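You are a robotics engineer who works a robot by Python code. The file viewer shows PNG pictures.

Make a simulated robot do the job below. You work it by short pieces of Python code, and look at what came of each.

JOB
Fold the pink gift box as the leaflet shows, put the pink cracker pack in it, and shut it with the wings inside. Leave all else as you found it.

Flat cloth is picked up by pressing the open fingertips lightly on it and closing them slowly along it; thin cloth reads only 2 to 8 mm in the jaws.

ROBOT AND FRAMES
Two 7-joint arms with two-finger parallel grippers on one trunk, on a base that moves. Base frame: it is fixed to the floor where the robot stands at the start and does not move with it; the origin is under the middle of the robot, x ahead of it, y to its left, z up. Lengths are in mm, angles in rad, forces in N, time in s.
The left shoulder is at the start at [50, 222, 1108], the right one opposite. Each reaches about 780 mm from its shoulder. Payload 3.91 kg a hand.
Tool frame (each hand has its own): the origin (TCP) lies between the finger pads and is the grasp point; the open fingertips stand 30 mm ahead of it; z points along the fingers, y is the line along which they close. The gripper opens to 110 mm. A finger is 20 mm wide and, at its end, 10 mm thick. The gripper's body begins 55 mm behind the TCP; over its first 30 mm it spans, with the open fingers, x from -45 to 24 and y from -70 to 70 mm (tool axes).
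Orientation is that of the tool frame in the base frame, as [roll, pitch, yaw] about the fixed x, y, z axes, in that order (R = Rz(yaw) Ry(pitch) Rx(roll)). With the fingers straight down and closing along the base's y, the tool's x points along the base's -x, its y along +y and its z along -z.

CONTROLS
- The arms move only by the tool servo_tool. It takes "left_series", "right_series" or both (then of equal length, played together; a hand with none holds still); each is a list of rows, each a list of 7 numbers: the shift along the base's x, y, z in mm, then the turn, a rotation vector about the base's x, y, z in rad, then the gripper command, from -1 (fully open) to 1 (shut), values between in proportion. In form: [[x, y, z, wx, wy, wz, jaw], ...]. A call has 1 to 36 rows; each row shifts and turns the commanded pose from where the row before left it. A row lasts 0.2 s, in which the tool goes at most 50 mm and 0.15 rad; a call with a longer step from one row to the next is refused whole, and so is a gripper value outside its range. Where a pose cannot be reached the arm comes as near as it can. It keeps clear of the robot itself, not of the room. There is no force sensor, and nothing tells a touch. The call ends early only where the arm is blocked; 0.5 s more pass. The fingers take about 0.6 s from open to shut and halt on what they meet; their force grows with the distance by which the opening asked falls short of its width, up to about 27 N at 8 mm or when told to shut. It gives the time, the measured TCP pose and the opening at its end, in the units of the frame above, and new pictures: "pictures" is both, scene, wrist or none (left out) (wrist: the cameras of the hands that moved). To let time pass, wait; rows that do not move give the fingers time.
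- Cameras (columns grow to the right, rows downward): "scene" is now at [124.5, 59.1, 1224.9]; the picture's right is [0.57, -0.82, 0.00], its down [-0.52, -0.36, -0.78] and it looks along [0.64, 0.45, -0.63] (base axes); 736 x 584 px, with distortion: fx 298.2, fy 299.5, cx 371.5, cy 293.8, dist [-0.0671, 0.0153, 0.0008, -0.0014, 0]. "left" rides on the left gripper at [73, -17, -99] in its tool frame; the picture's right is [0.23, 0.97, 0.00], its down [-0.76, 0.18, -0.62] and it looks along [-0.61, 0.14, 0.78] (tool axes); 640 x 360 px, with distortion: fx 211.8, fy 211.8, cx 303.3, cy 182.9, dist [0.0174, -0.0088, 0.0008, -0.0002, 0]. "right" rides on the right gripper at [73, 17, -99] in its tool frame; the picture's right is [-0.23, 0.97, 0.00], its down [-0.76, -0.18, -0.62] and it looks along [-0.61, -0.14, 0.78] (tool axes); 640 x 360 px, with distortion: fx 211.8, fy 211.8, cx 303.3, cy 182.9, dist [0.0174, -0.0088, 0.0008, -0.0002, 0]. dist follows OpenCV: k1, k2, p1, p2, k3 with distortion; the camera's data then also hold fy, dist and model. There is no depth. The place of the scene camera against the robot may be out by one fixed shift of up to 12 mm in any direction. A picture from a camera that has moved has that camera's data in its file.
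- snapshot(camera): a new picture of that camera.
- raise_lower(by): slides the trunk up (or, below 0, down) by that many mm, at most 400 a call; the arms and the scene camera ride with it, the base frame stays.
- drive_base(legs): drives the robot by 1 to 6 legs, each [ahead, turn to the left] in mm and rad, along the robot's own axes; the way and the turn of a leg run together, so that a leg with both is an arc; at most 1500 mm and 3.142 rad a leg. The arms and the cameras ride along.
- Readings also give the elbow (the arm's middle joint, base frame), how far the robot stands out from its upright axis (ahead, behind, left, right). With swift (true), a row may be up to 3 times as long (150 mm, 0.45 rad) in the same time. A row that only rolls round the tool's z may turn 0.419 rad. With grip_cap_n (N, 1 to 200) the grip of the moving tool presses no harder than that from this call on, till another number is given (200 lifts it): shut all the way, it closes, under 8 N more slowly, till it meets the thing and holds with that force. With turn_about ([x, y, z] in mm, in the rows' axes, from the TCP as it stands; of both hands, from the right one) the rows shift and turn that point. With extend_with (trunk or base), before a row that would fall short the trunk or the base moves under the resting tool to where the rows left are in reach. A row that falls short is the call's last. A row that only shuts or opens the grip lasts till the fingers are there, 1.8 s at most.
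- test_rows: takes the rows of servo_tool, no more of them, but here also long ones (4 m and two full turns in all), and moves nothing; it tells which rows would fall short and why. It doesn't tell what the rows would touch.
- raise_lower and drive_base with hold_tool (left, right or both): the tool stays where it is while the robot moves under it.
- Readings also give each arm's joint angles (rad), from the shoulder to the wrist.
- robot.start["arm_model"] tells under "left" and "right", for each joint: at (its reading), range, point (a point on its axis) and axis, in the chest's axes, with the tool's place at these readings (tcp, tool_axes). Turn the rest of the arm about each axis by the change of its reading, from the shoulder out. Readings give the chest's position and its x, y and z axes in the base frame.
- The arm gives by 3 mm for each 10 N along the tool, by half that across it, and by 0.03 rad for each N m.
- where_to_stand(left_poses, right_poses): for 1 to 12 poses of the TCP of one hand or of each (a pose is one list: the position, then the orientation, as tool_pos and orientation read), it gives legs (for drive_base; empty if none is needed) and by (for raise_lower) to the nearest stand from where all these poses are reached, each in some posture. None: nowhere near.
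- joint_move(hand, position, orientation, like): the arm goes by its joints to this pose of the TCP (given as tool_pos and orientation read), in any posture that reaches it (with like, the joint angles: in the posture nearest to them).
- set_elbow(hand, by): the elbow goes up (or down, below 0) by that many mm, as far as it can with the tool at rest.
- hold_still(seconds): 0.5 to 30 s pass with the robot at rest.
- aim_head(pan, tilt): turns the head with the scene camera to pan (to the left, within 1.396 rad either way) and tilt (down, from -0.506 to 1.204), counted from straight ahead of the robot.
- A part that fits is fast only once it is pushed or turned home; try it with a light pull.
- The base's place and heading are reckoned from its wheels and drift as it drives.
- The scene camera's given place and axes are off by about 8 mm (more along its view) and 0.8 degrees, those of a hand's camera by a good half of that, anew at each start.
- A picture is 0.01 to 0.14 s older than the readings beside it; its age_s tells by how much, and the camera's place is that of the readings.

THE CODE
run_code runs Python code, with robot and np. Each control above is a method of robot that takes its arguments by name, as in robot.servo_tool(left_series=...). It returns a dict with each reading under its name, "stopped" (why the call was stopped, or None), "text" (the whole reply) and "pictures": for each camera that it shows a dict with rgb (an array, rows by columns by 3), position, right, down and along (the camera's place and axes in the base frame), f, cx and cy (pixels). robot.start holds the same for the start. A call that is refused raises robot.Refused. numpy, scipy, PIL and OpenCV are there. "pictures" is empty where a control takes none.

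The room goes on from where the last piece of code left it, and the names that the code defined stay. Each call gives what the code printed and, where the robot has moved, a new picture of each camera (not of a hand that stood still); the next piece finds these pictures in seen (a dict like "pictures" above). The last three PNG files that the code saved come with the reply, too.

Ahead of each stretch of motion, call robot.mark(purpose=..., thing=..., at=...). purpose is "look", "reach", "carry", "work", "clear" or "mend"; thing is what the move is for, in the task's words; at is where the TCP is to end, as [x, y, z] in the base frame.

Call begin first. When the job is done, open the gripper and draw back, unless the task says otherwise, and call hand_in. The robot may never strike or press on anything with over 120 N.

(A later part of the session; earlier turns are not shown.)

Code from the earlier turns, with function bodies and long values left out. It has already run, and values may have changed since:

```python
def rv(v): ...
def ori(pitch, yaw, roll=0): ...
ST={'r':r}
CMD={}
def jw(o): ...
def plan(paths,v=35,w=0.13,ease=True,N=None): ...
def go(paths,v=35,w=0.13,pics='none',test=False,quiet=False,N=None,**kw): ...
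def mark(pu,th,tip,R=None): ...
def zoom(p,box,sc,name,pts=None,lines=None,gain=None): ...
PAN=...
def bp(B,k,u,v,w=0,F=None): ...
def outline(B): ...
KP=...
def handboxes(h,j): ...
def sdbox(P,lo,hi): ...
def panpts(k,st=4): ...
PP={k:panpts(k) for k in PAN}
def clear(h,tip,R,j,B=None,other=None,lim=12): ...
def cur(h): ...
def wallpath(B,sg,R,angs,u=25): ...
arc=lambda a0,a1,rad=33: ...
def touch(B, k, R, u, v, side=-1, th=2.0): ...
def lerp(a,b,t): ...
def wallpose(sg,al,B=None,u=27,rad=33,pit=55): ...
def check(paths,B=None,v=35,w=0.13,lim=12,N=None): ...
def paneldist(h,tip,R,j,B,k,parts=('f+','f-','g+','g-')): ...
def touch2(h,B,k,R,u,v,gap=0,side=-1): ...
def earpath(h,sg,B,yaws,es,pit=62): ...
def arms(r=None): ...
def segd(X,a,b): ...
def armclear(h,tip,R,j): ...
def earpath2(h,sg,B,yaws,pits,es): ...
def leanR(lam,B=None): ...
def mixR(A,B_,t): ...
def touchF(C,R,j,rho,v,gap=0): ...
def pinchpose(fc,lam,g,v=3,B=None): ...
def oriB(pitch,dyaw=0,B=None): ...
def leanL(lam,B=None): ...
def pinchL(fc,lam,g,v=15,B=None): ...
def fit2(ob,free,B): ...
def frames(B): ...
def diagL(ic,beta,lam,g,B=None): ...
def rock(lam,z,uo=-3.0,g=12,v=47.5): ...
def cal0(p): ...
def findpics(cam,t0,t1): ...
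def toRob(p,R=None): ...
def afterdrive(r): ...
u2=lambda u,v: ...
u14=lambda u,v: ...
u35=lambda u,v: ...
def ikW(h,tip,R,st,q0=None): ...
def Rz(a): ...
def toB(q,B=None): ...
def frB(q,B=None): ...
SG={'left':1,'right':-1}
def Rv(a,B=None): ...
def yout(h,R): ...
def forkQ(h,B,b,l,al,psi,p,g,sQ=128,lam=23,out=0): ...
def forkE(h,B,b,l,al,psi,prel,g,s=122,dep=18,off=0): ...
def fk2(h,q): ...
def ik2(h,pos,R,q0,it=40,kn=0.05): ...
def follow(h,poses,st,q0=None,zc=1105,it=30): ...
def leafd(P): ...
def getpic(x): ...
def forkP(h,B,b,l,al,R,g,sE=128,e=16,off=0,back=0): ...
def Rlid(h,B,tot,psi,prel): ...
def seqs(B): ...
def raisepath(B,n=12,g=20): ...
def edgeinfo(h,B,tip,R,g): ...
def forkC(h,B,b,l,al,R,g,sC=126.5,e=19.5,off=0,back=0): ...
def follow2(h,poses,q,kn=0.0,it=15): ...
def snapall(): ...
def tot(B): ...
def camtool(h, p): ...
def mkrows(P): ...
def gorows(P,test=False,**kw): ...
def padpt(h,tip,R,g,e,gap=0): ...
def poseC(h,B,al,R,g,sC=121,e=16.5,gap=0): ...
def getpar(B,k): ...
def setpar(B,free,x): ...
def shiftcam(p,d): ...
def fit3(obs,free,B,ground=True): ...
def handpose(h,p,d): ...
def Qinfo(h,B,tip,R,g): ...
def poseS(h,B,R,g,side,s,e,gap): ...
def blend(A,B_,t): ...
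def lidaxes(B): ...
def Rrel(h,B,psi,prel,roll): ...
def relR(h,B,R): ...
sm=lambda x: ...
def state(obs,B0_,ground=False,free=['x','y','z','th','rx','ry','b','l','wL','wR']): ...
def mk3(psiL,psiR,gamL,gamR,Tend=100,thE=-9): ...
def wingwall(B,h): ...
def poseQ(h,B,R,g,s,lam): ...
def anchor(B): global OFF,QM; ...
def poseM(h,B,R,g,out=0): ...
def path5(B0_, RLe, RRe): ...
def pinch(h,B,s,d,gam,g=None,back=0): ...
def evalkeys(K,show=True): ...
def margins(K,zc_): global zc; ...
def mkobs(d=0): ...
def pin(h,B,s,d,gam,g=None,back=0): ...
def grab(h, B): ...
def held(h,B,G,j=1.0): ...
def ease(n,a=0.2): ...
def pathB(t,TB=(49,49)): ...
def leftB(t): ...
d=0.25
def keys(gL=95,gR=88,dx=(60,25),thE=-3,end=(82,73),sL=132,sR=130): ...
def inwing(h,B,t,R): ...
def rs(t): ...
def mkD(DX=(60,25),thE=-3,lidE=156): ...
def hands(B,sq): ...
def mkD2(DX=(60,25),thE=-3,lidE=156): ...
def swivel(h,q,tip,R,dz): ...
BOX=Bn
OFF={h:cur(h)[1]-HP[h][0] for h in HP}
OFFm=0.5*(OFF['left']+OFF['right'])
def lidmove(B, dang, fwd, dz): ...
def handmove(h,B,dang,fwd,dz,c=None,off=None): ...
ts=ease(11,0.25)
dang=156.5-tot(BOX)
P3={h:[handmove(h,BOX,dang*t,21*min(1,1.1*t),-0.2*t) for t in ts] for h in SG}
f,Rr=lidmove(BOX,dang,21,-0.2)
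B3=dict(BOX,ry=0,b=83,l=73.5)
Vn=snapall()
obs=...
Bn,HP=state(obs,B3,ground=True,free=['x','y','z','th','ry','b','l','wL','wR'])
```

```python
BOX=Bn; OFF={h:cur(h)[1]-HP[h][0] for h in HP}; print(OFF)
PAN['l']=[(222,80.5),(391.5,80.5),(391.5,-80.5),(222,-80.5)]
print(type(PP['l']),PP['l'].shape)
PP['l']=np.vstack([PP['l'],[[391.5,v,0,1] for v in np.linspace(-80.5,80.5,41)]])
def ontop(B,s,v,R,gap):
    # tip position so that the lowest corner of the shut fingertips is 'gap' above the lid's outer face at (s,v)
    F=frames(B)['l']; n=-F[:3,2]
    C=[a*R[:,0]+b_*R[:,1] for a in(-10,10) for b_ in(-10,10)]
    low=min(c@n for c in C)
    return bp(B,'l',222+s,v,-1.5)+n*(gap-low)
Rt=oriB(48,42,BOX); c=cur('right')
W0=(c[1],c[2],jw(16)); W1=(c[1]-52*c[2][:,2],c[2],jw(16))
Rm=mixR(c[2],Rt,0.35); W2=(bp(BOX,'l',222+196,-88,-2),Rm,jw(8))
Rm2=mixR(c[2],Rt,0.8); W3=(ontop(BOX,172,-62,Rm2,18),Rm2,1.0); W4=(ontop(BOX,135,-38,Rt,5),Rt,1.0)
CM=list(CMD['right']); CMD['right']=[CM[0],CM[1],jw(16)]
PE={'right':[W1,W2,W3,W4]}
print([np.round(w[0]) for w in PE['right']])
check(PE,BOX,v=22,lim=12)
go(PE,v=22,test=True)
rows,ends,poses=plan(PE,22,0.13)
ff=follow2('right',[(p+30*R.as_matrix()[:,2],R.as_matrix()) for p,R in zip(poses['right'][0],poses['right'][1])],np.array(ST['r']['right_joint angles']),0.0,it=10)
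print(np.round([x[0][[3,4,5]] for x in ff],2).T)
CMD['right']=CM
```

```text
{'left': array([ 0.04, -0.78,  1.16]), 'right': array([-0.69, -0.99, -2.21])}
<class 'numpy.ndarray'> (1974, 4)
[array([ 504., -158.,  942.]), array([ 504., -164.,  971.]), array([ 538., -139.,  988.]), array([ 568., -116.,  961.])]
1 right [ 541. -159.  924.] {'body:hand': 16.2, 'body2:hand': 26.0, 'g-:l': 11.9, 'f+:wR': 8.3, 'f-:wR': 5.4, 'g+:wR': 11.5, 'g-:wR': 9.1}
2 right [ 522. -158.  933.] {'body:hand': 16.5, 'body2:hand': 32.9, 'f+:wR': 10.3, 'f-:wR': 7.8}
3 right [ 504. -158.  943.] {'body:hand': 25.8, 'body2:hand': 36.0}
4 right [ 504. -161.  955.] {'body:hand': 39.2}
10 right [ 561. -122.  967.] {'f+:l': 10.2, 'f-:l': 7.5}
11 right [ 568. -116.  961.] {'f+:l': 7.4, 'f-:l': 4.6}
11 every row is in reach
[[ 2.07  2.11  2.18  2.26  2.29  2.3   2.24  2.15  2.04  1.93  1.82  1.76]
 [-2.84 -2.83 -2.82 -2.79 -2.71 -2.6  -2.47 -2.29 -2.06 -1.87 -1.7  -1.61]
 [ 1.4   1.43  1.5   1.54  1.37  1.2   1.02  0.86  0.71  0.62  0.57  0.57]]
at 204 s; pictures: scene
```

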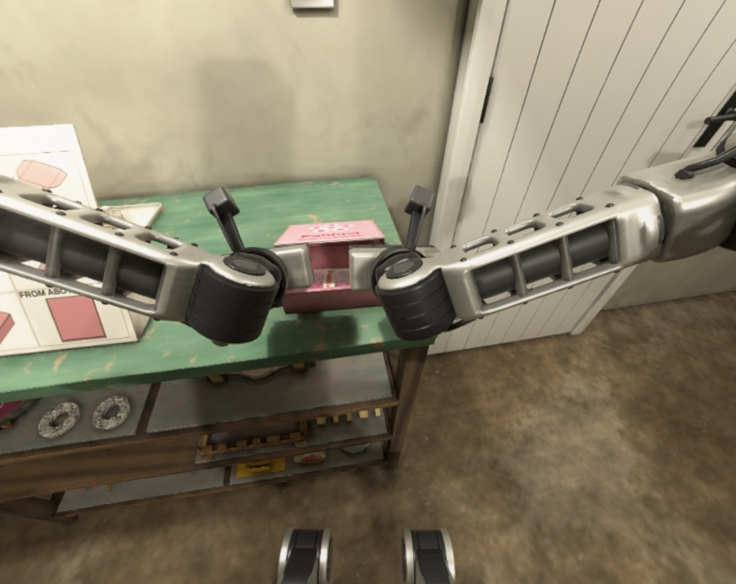

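```python
mark('reach','top of the lid of the pink gift box',*W4[:2])
gorows({'right':[(cur('right')[1],None,jw(16))]})
Vn=snapall()
zoom(Vn['right'],(240,50,360,230),5,'r.png')
zoom(Vn['left'],(240,20,640,260),3,'l.png')
```

```text
right tip [ 550.43 -157.79  918.25] err [-0.53  1.56 -1.24] rot [0.09 0.18 0.09] open 16.2 q [1.667, 0.37, -2.002, 2.063, -2.843, 1.398, 1.984]
t 205.0 stopped None
None
at 205 s; pictures: scene, right, r.png, l.png
```

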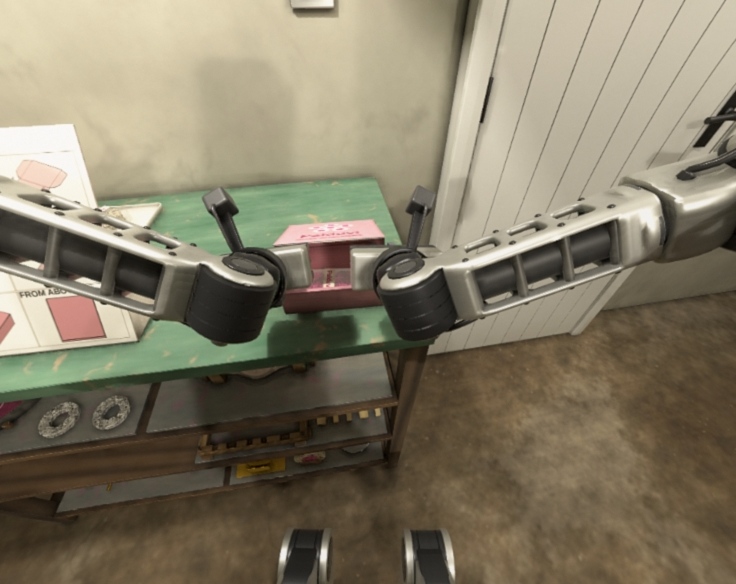

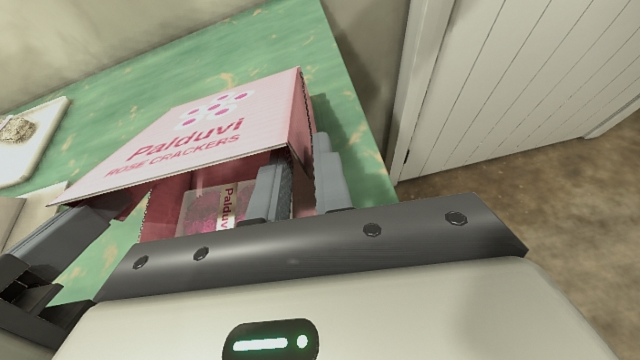

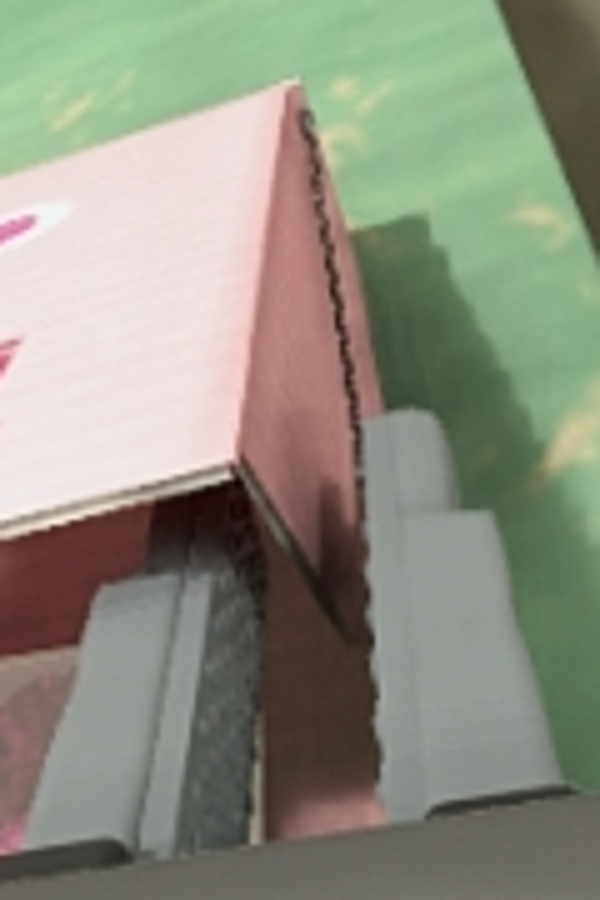

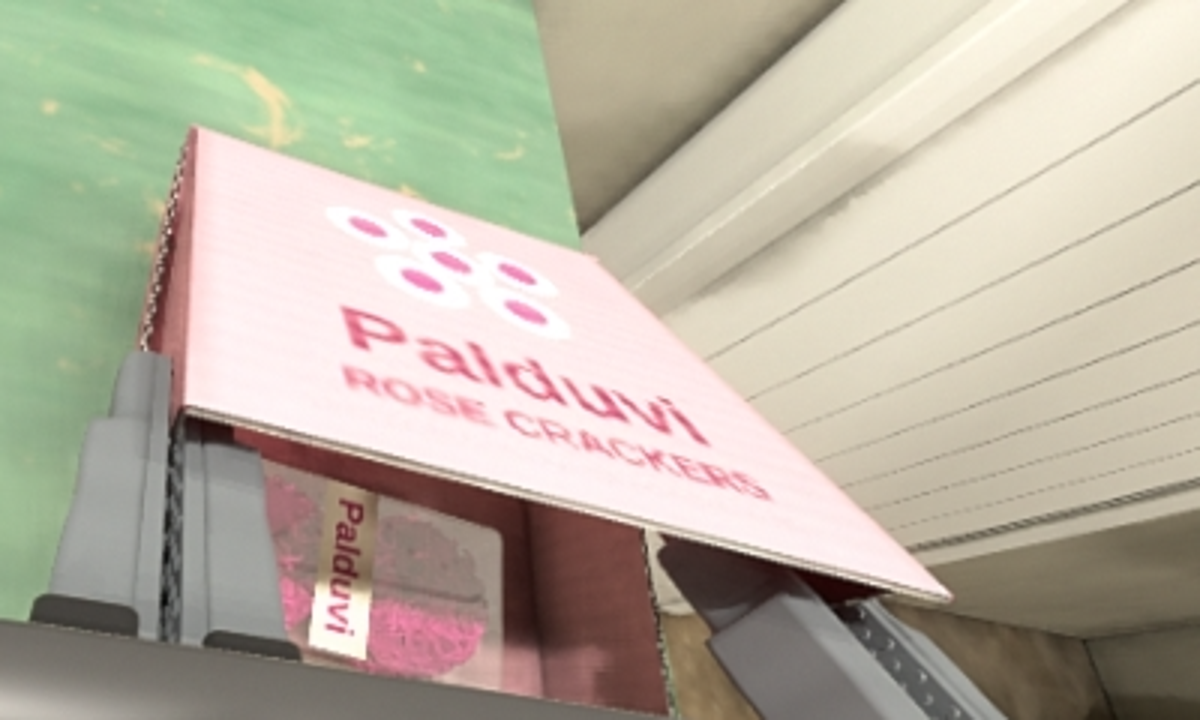

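```python
go(PE,v=22)
Vn=snapall()
zoom(Vn['right'],(60,0,560,300),2.4,'r.png',lines=outline(BOX))
zoom(Vn['left'],(240,20,640,260),3,'l.png',lines=outline(BOX))
zoom(Vn['scene'],(255,175,425,325),6,'s.png',lines=outline(BOX))
```

```text
right tip [ 567.15 -114.41  961.08] err [-0.45  1.83  0.28] rot [-0.16 -0.05  0.16] open 0.0 q [1.991, 0.438, -2.037, 1.759, -1.62, 0.571, 0.565]
t 207.6 stopped None
None
at 208 s; pictures: scene, right, r.png, l.png, s.png
```

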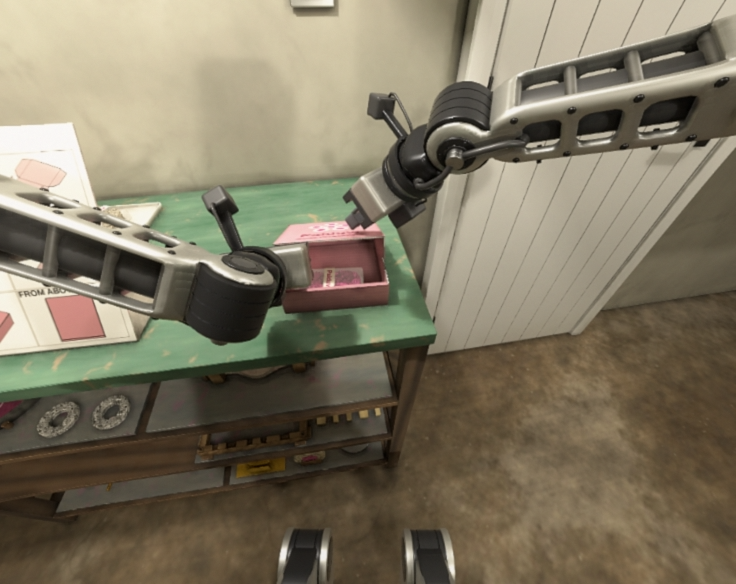

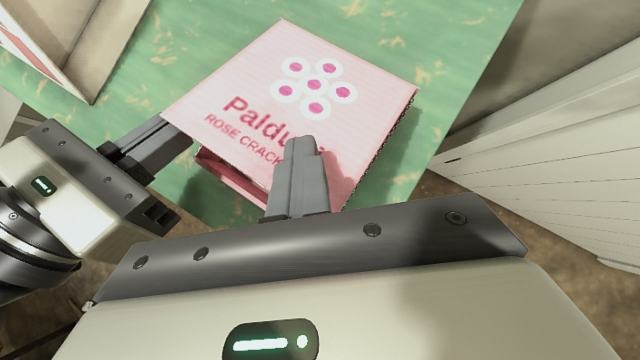

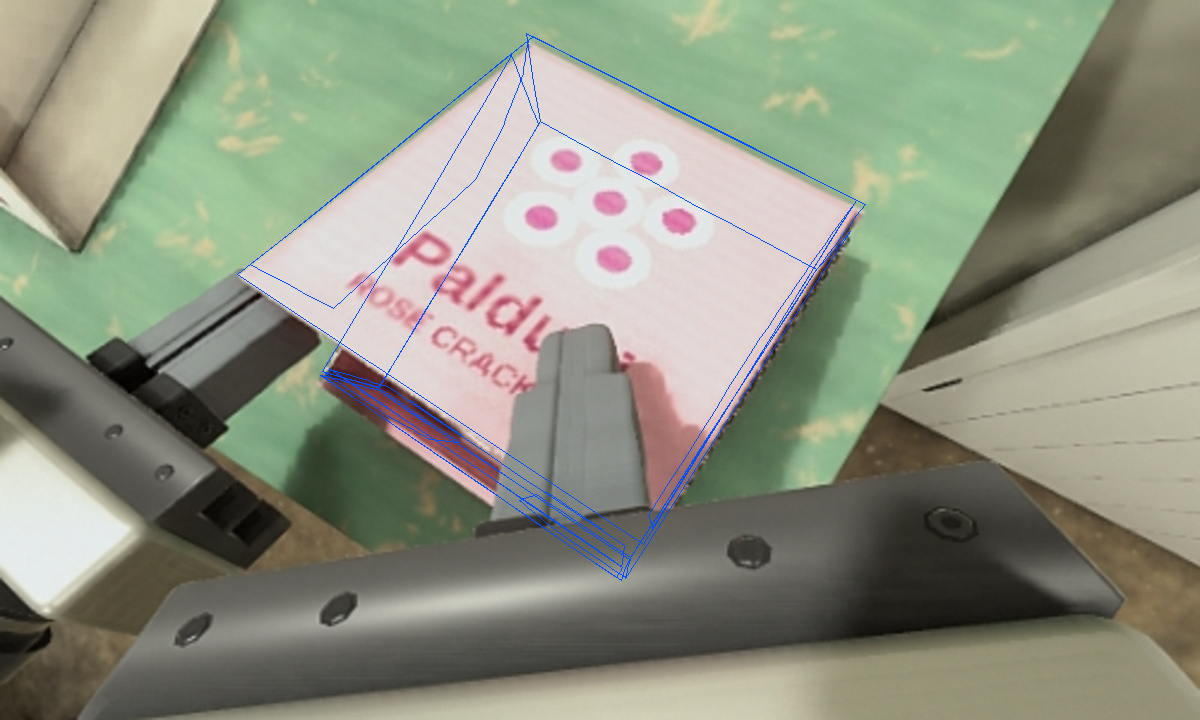

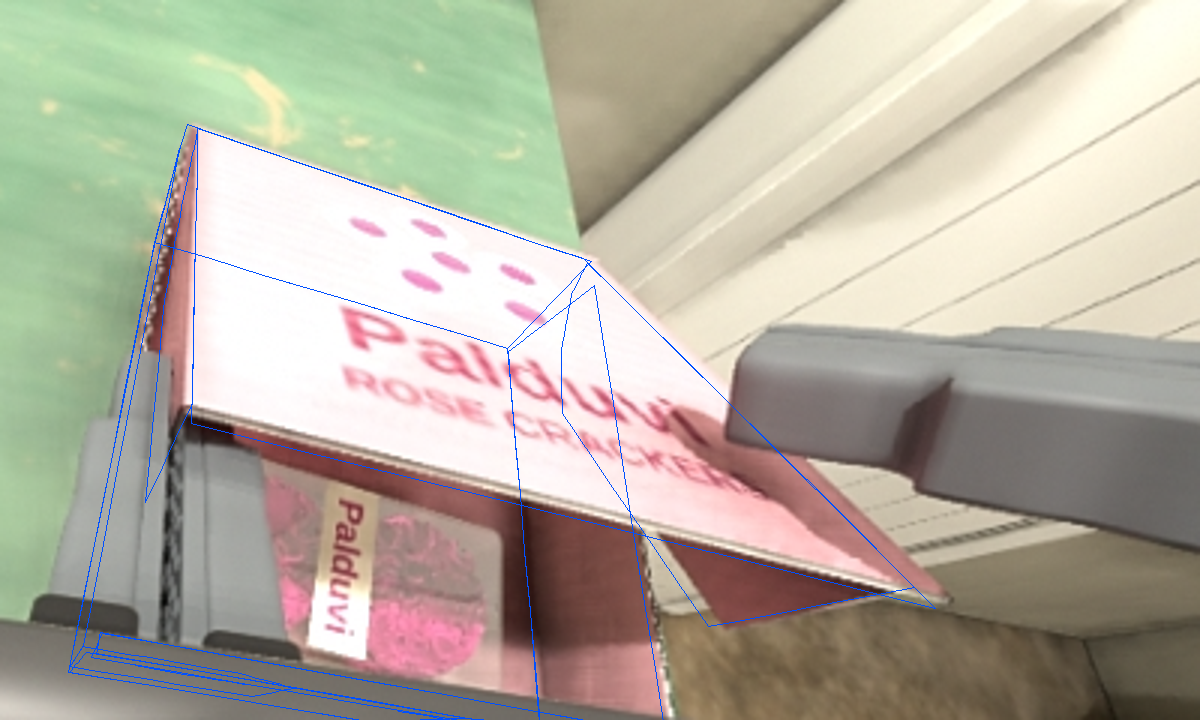

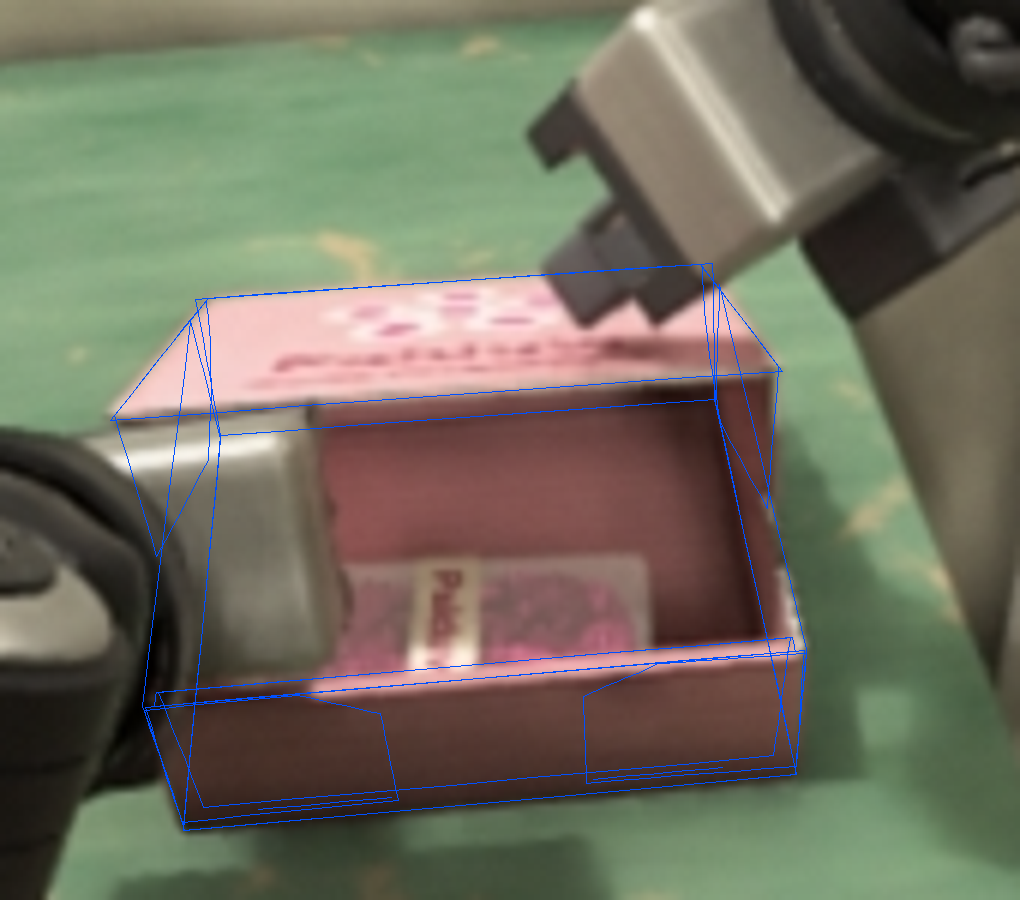

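```python
obs=[('right',Vn['right'],(60-d,0-d),2.4,{'lBL':(238,275),'bTR':(861,213),'bTL':(528,44),'fTL':(319,384)}),
 ('left',Vn['left'],(240-d,20-d),3,{'lBL':(186,413),'bTL':(192,124),'lBR':(951,600),'bTR':(597,255),'wR':(715,627),'sLB':(185,143)}),
 ('scene',Vn['scene'],(255-d,175-d),6,{'cL':(184,832),'lBL':(106,422),'lBR':(775,373),'bTL':(192,296),'bTR':(706,261),'fTR':(806,656),'cR':(797,779)})]
Bn,HP=state(obs,BOX,ground=True,free=['x','y','z','th','ry','b','l','wL','wR'])
def gapof(B,t,R):
    Fi=np.linalg.inv(frames(B)['l']); C=[(Fi@np.r_[t+a*R[:,0]+b_*R[:,1],1])[:3] for a in(-10,10) for b_ in(-10,10)]
    c=max(C,key=lambda x:x[2]); return np.round([c[0]-222,c[1],-c[2]-1.5],1)
print(gapof(Bn,*HP['right']),inwing('left',Bn,*HP['left']))
BOX=Bn; OFF={h:cur(h)[1]-HP[h][0] for h in HP}; print(OFF)
c=cur('left'); CM=list(CMD['left']); CMD['left']=[CM[0],CM[1],jw(16)]
for tipE,RE in (((520,75,1000),ori(50,-35)),((520,70,990),ori(45,-45)),((540,80,985),ori(45,-50))):
    L1=(c[1]-52*c[2][:,2],c[2],jw(16)); L2=(L1[0]+[0,25,18],mixR(c[2],RE,0.35),jw(26)); L3=(np.array(tipE,float),RE,jw(50))
    PL={'left':[L1,L2,L3]}
    check(PL,BOX,v=25,lim=10); go(PL,v=25,test=True)
    rows,ends,poses=plan(PL,25,0.13)
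    ff=follow2('left',[(p+30*R.as_matrix()[:,2],R.as_matrix()) for p,R in zip(poses['left'][0],poses['left'][1])],np.array(ST['r']['left_joint angles']),0.0,it=10)
    print(np.round([x[0][[3,4,5]] for x in ff],2).T,[leafd(x[2]) for x in ff])
CMD['left']=CM
```

```text
left bTL [-0.9 -1.6]
{'x': '500.8±1.2', 'y': '-75.5±1.0', 'z': '842.2±0.5', 'th': '-2.2±0.2', 'ry': '-0.3±0.3', 'b': '75.9±1.1', 'l': '80.1±1.2', 'wL': '11077.9±0.0', 'wR': '92.3±1.6'} rms 0.82
{'left': [-0.7, -0.3, -1.5], 'right': [0.9, 0.3, 1.5], 'scene': [-0.1, 0.0, 0.5]}
left [-0.2 -0.2  0.1] {-10: [997.0, 867.1, -1.1], 0: [882.7, 753.2, -1.2], 10: [768.4, 639.3, -1.4]} {'s': 131.5, 'lam': -15.3, 'w': 0.7} [ 175.3   85.  -178.9]
right [0.8 2.3 1.9] {-10: [-134.7, -212.0, -182.1], 0: [-177.9, -244.5, -208.7], 10: [-221.0, -277.0, -235.3]} {'s': 132.5, 'lam': -26.0, 'w': 50.8} [136.8  48.8 110.6]
{'cL': [504.0, 9.0, 842.0], 'cR': [498.0, -160.0, 842.0], 'bBL': [675.0, 2.0, 843.0], 'bBR': [669.0, -166.0, 843.0]} lid 156.4
[143.3 -33.4   7.1] {'s': np.float64(132.4), 'd': np.float64(-25.2), 'w': np.float64(0.9), 'tilt': [0.1, -4.3]}
{'left': array([ 0.24,  0.17, -0.15]), 'right': array([-0.83, -2.29, -1.87])}
1 left [547.   1. 926.] {'g+:l': 8.5}
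2 left [526.   2. 937.] {'f+:l': 9.9}
9 every row is in reach
[[ 2.25  2.29  2.37  2.44  2.48  2.48  2.46  2.4   2.32  2.28]
 [-2.75 -2.73 -2.7  -2.66 -2.6  -2.49 -2.32 -2.1  -1.84 -1.72]
 [ 1.52  1.55  1.62  1.62  1.43  1.25  1.08  0.97  0.93  0.93]] [213, 216, 222, 231, 255, 256, 240, 225, 211, 204]
1 left [547.   1. 926.] {'g+:l': 8.5}
2 left [526.   2. 937.] {'f+:l': 9.9}
10 every row is in reach
[[ 2.25  2.29  2.37  2.44  2.48  2.5   2.49  2.45  2.39  2.31  2.27]
 [-2.75 -2.73 -2.7  -2.67 -2.67 -2.62 -2.52 -2.34 -2.1  -1.81 -1.66]
 [ 1.52  1.55  1.62  1.62  1.44  1.25  1.05  0.89  0.77  0.72  0.73]] [213, 216, 222, 230, 252, 254, 238, 222, 207, 192, 185]
1 left [547.   1. 926.] {'g+:l': 8.5}
2 left [527.   2. 937.] {'f+:l': 9.9}
11 every row is in reach
[[ 2.25  2.29  2.36  2.43  2.48  2.5   2.49  2.45  2.38  2.3   2.2   2.15]
 [-2.75 -2.73 -2.7  -2.67 -2.68 -2.65 -2.58 -2.44 -2.22 -1.93 -1.6  -1.45]
 [ 1.52  1.55  1.62  1.64  1.47  1.28  1.08  0.9   0.75  0.66  0.64  0.66]] [213, 216, 222, 228, 249, 257, 240, 220, 201, 181, 163, 153]
at 208 s; pictures: scene
```

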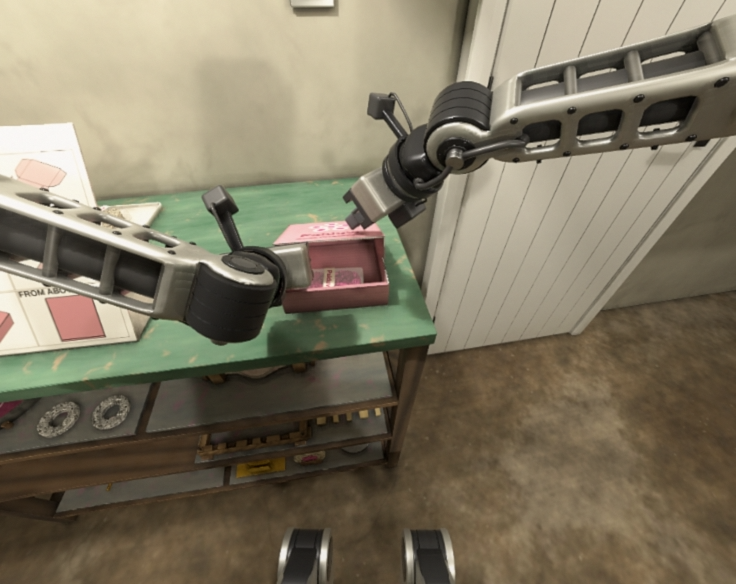

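```python
Bn,HP=state(obs,dict(BOX,wL=92),ground=True,free=['x','y','z','th','ry','b','l','wR'])
BOX=Bn; OFF={h:cur(h)[1]-HP[h][0] for h in HP}; g=gapof(BOX,*HP['right']); print(g)
n_=-frames(BOX)['l'][:3,2]
cR=cur('right'); cL=cur('left')
mark('clear','left wing of the pink gift box',np.array([520,75,1000.]),ori(50,-35))
gorows({'right':[(cR[1]-n_*(g[2]-1.5),None,None),(cR[1]-n_*(g[2]-1.5),None,None)],'left':[(cL[1],None,jw(16)),(cL[1],None,jw(16))]})
Vn=snapall()
zoom(Vn['right'],(60,0,560,300),2.4,'r.png',lines=outline(BOX))
zoom(Vn['left'],(240,20,640,260),3,'l.png')
```

```text
left bTL [-0.9 -1.6]
{'x': '500.8±1.2', 'y': '-75.5±1.0', 'z': '842.2±0.5', 'th': '-2.2±0.2', 'ry': '-0.3±0.3', 'b': '75.9±1.1', 'l': '80.1±1.2', 'wR': '92.3±1.6'} rms 0.82
{'left': [-0.7, -0.3, -1.5], 'right': [0.9, 0.3, 1.5], 'scene': [-0.1, 0.0, 0.5]}
left [-0.2 -0.2  0.1] {-10: [71.0, -62.5, -2.6], 0: [-43.4, -176.4, -2.8], 10: [-157.7, -290.3, -3.0]} {'s': 131.5, 'lam': 15.2, 'w': 0.8} [ 175.3   85.  -178.9]
right [0.8 2.3 1.9] {-10: [-134.7, -212.0, -182.1], 0: [-177.9, -244.5, -208.7], 10: [-221.0, -277.0, -235.3]} {'s': 132.5, 'lam': -26.0, 'w': 50.8} [136.8  48.8 110.6]
{'cL': [504.0, 9.0, 842.0], 'cR': [498.0, -160.0, 842.0], 'bBL': [675.0, 2.0, 843.0], 'bBR': [669.0, -166.0, 843.0]} lid 156.4
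[143.3 -33.4   7.1]
right tip [ 565.86 -113.77  955.63] err [ 0.5   2.32 -0.08] rot [-0.05 -0.11  0.26] open 0.0 q [1.984, 0.438, -2.046, 1.77, -1.653, 0.562, 0.592]
left tip [557.88   0.22 922.46] err [ 0.63 -0.25  2.01] rot [-0.04  0.26 -0.16] open 16.1 q [1.791, 0.599, -2.11, 2.253, -2.74, 1.511, 2.105]
t 208.3 stopped None
None
at 208 s; pictures: scene, right, left, r.png, l.png
```

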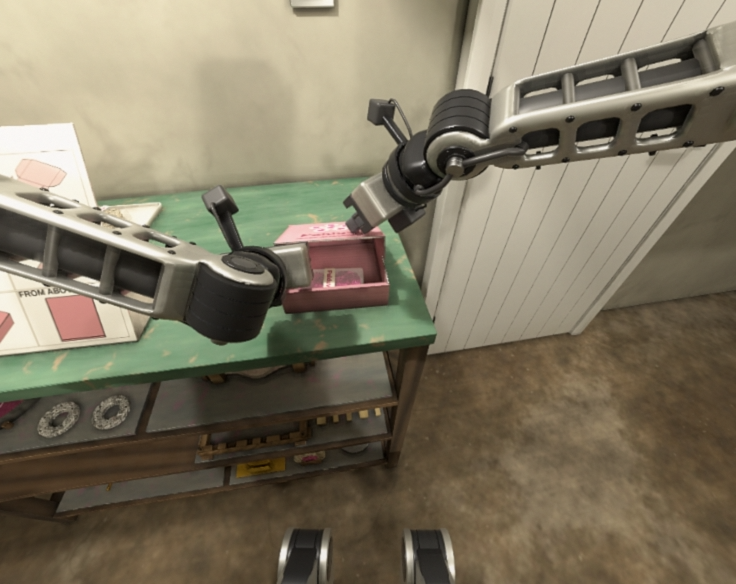

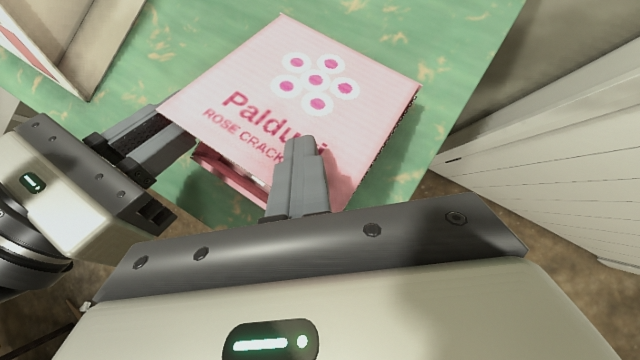

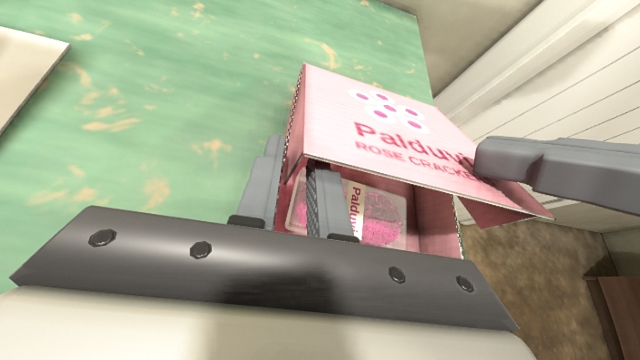

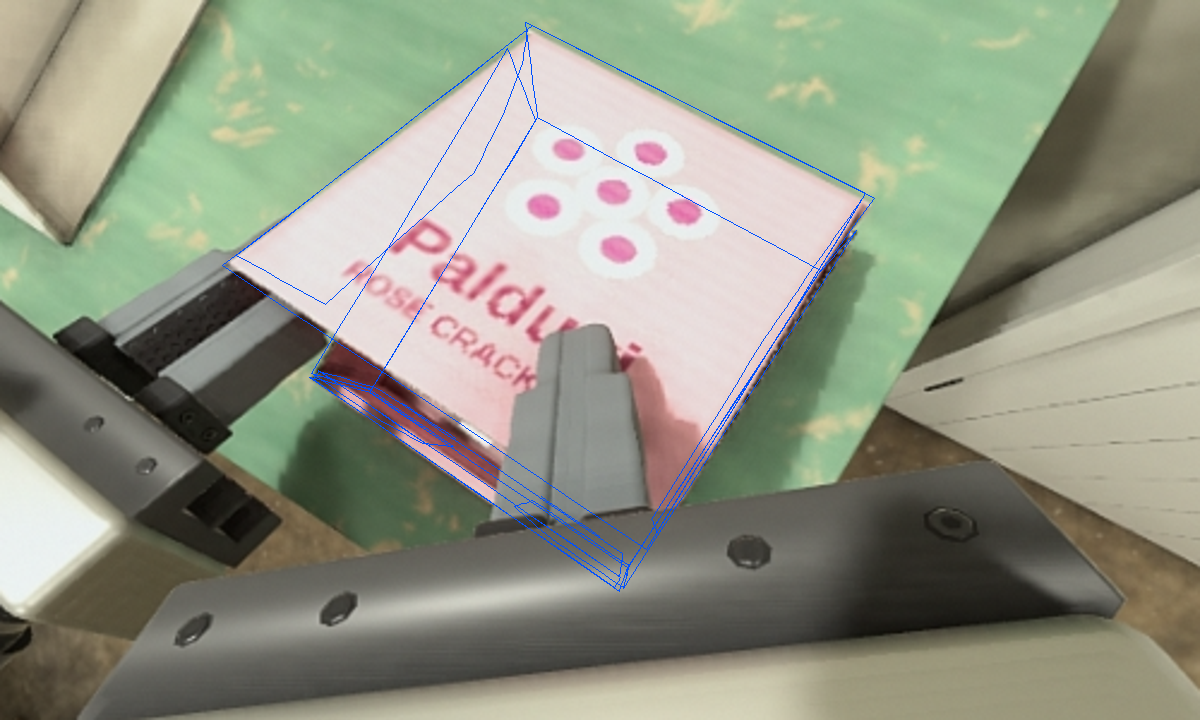

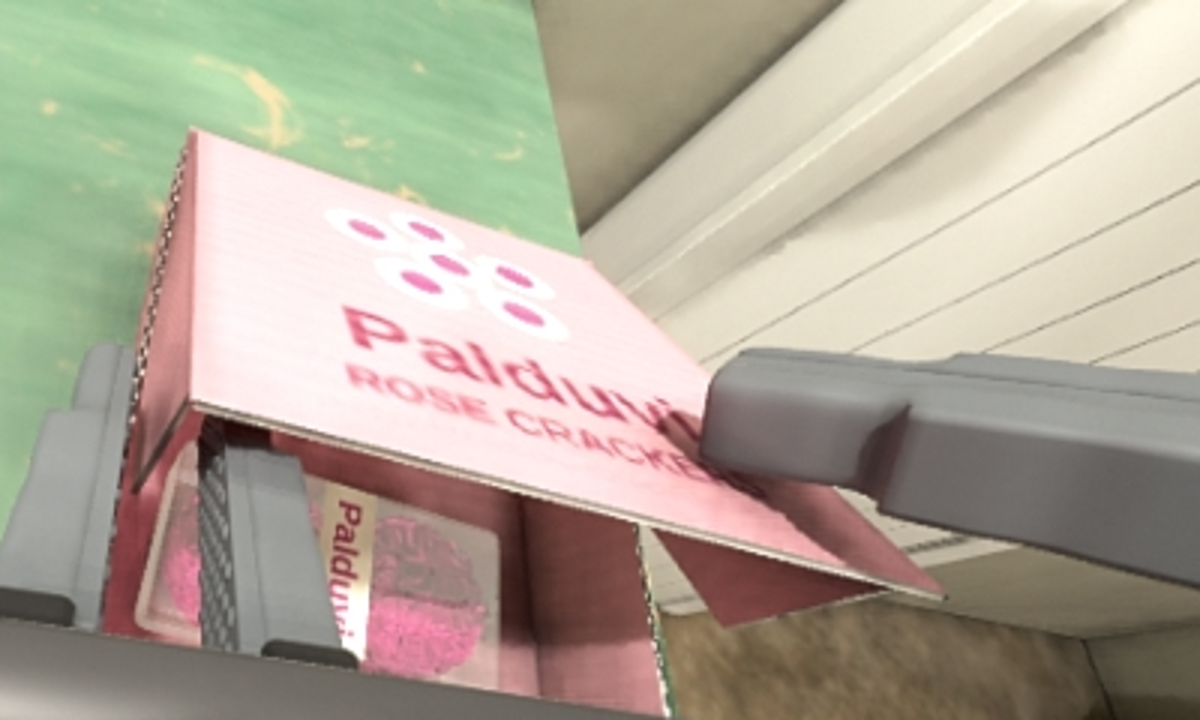

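```python
c=cur('left'); RE=ori(50,-35)
L1=(c[1]-52*c[2][:,2],c[2],jw(16)); L2=(L1[0]+[0,25,18],mixR(c[2],RE,0.35),jw(26)); L3=(np.array([520,75,1000.]),RE,jw(50))
PL={'left':[L1,L2,L3]}
go(PL,v=22,test=True)
go(PL,v=22)
Vn=snapall()
zoom(Vn['right'],(130,0,450,260),3.75,'r.png')
zoom(Vn['left'],(240,20,640,300),3,'l.png')
zoom(Vn['scene'],(260,195,410,325),7,'s.png')
```

```text
9 every row is in reach
left tip [ 519.31   74.53 1002.37] err [-0.79 -0.5   2.32] rot [-0.04 -0.17  0.15] open 49.8 q [2.316, 1.211, -2.147, 2.283, -1.731, 0.935, 0.7]
t 210.6 stopped None
None
at 211 s; pictures: scene, left, r.png, l.png, s.png
```

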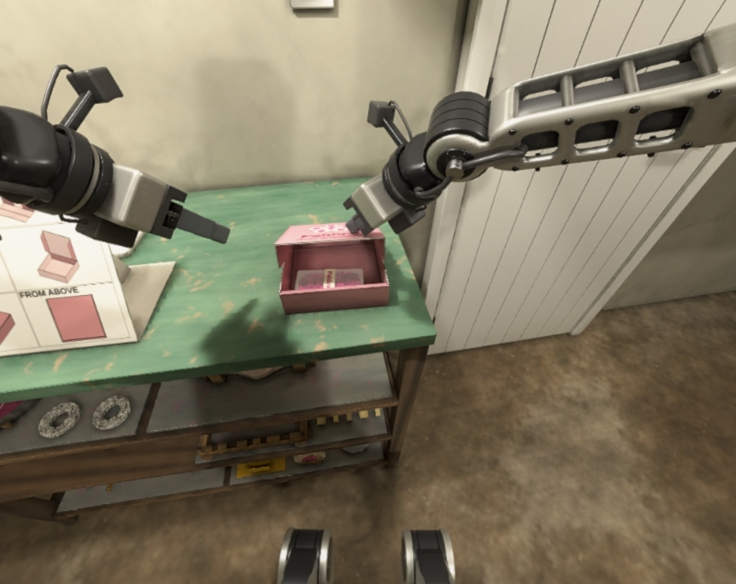

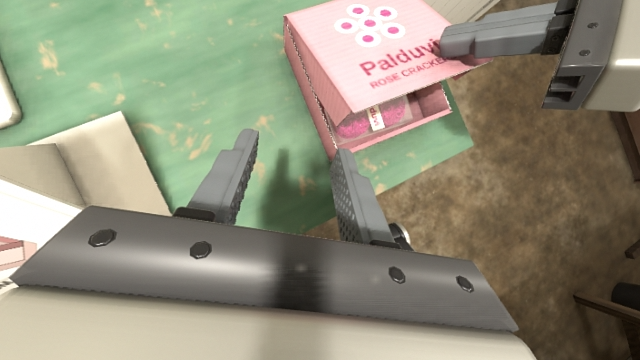

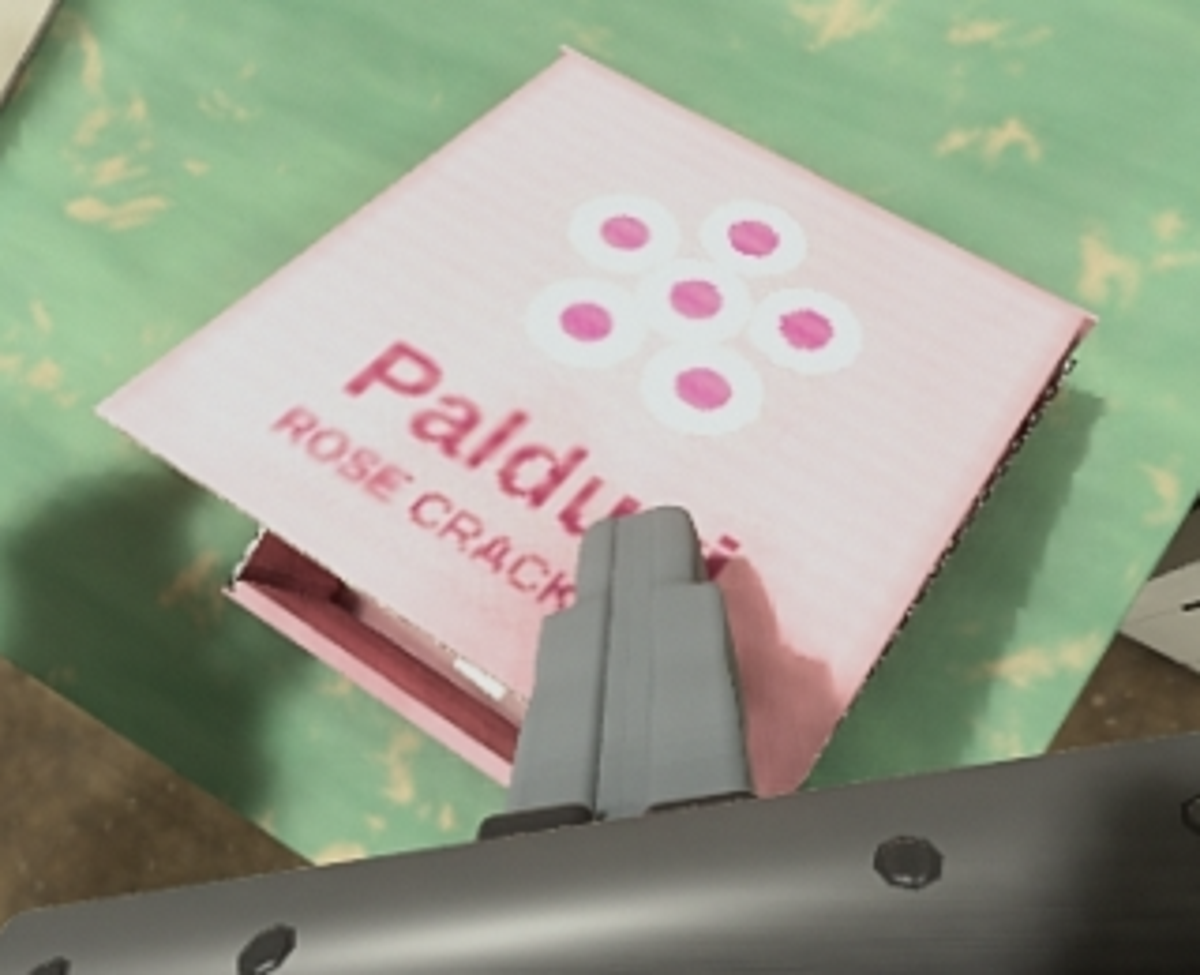

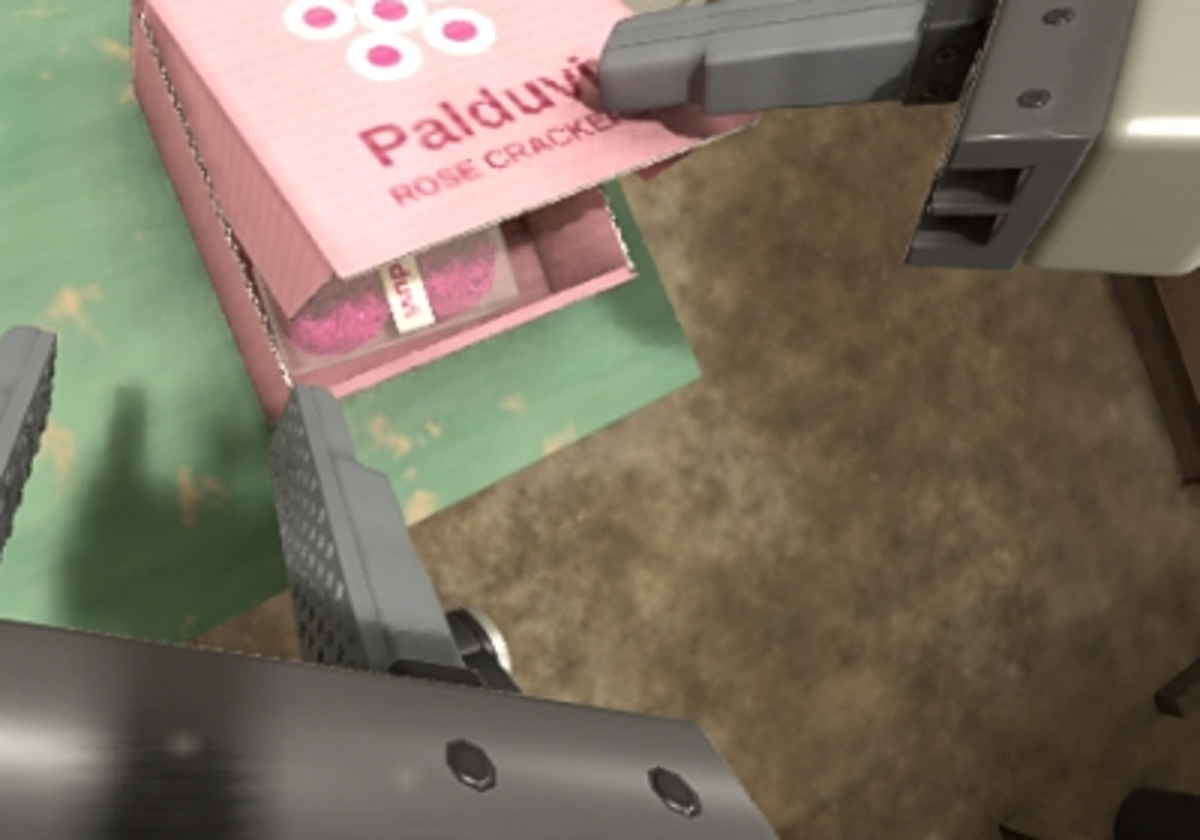

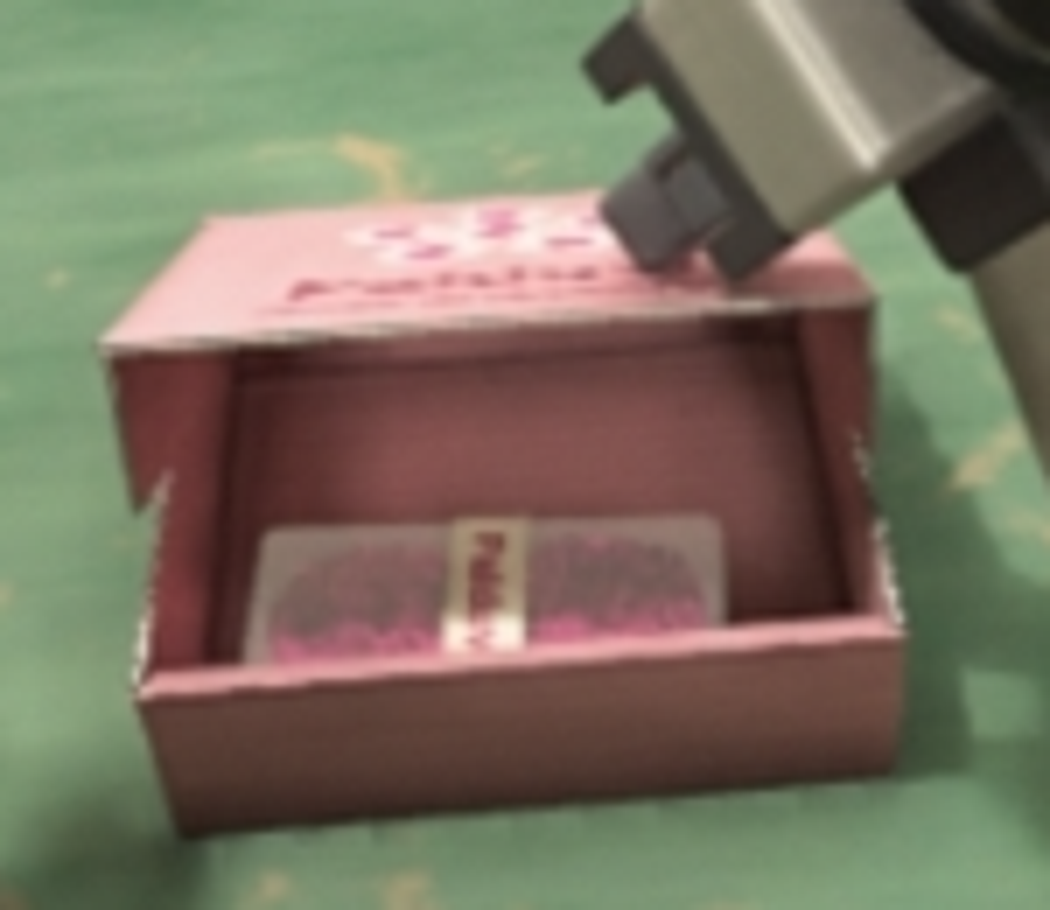

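```python
obs=[('right',Vn['right'],(130-d,0-d),3.75,{'lBL':(94,412),'bTR':(1098,319),'bTL':(563,44),'fTL':(221,593),'sRB':(1073,358)}),
 ('left',Vn['left'],(240-d,20-d),3,{'lBL':(340,278),'lBR':(760,122),'wL':(291,320),'wR':(643,180),'fTR':(638,276),'bBL':(133,92),'sLB':(139,3)}),
 ('scene',Vn['scene'],(260-d,195-d),7,{'cL':(182,840),'lBL':(101,346),'lBR':(879,299),'bTL':(206,217),'fTR':(907,637),'cR':(895,770),'fTL':(136,702),'wL':(136,514)})]
Bn,HP=state(obs,BOX,ground=True,free=['x','y','z','th','ry','b','l','wL','wR'])
BOX=Bn; OFF={h:cur(h)[1]-HP[h][0] for h in HP}; g=gapof(BOX,*HP['right']); print(g,OFF)
Rt=cur('right')[2]; n_=-frames(BOX)['l'][:3,2]
c0=min([a*Rt[:,0]+b_*Rt[:,1] for a in(-10,10) for b_ in(-10,10)],key=lambda c:c@n_)
def Bp(t,lidE=180):
    B=dict(BOX); B['ry']=BOX['ry']*(1-t); B['b']=BOX['b']+(90-BOX['b'])*min(1,1.15*t)
    T=BOX['b']+BOX['l']+(lidE-BOX['b']-BOX['l'])*t; B['l']=T-B['b']; return B
def press(t,extra=2.0,gap=0):
    B=Bp(t); return (bp(B,'l',222+g[0],g[1],-1.5-gap)-c0+OFF['right']-Rz(B['th'])@np.array([extra*t,0,0]),Rt,1.0)
for t in (0,.25,.5,.75,1):
    k=press(t); print(t,np.round(k[0],1),np.round(bp(Bp(t),'l',391.5,0),1),{a:v for a,v in clear('right',k[0]-OFF['right'],Rt,1,Bp(t),cur('left'),15).items()})
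print(cur('right')[1])
```

```text
right sRB [-0.2  1.8]
left wL [-1.1 -1.6]
left bBL [ 0.2 -1.6]
left sLB [-0.2  3.3]
{'x': '501.4±1.2', 'y': '-76.1±1.0', 'z': '842.2±1.0', 'th': '-2.4±0.2', 'ry': '0.0±0.3', 'b': '75.6±0.8', 'l': '80.3±0.9', 'wL': '86.7±1.1', 'wR': '90.8±2.3'} rms 0.84
{'left': [-0.9, 0.3, -1.3], 'right': [0.8, -0.5, 1.4], 'scene': [0.0, 0.1, 0.3]}
left [-1.8 -0.2  1.1] {-10: [135.6, -113.3, 63.6], 0: [105.0, -138.0, 48.7], 10: [74.4, -162.8, 33.7]} {'s': 189.5, 'lam': -39.3, 'w': -90.3} [ 144.1   54.  -123.7]
right [1.2 1.8 1.4] {-10: [-121.0, -199.4, -176.2], 0: [-165.4, -232.9, -203.4], 10: [-209.8, -266.5, -230.7]} {'s': 133.4, 'lam': -20.9, 'w': 50.3} [136.5  49.1 110.2]
{'cL': [505.0, 9.0, 842.0], 'cR': [498.0, -161.0, 842.0], 'bBL': [676.0, 1.0, 842.0], 'bBR': [669.0, -168.0, 842.0]} lid 155.9
[144.1 -33.2   0.6] {'left': array([ 1.82,  0.16, -1.07]), 'right': array([-1.2 , -1.76, -1.42])}
0 [ 565.1 -116.2  955.1] [531.8 -77.4 958.8] {'f+:l': 2.8, 'f-:l': -0.1, 'g+:l': 12.9, 'g-:l': 8.5}
0.25 [ 555.6 -115.8  941.8] [522.  -76.9 943. ] {'f+:l': 2.1, 'f-:l': -0.1, 'g+:l': 13.9, 'g-:l': 10.6}
0.5 [ 547.5 -115.4  927.7] [513.8 -76.6 926.3] {'f+:l': 1.3, 'f-:l': 0.2, 'g-:l': 12.7}
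0.75 [ 540.9 -115.1  913. ] [507.5 -76.3 908.9] {'f+:l': 0.5, 'f-:l': 0.1, 'g-:l': 14.7}
1 [ 537.8 -115.   897.9] [504.9 -76.2 891.2] {'f+:l': -0.5, 'f-:l': -0.3}
[ 565.38 -116.13  955.69]
at 211 s; pictures: none, as the robot has not moved
```

```python
ts=0.9*ease(10,0.25)
PP_={'right':[press(t) for t in ts]}
gorows(PP_,test=True)
mark('work','lid of the pink gift box: press it shut',*press(1)[:2])
gorows(PP_)
Vn=snapall()
zoom(Vn['right'],(130,0,450,260),3.75,'r.png',lines=outline(Bp(0.9)))
zoom(Vn['left'],(260,0,500,200),5,'l.png')
zoom(Vn['scene'],(260,195,410,325),7,'s.png')
```

```text
right max step 7.8 mm 0.000 rad
every row is in reach
right tip [ 537.9  -113.56  903.83] err [-0.29  1.46 -0.19] rot [-0.08 -0.14  0.16] open 0.0 q [1.899, 0.461, -2.093, 1.885, -1.986, 0.534, 0.867]
t 212.8 stopped None
None
at 213 s; pictures: scene, right, r.png, l.png, s.png
```

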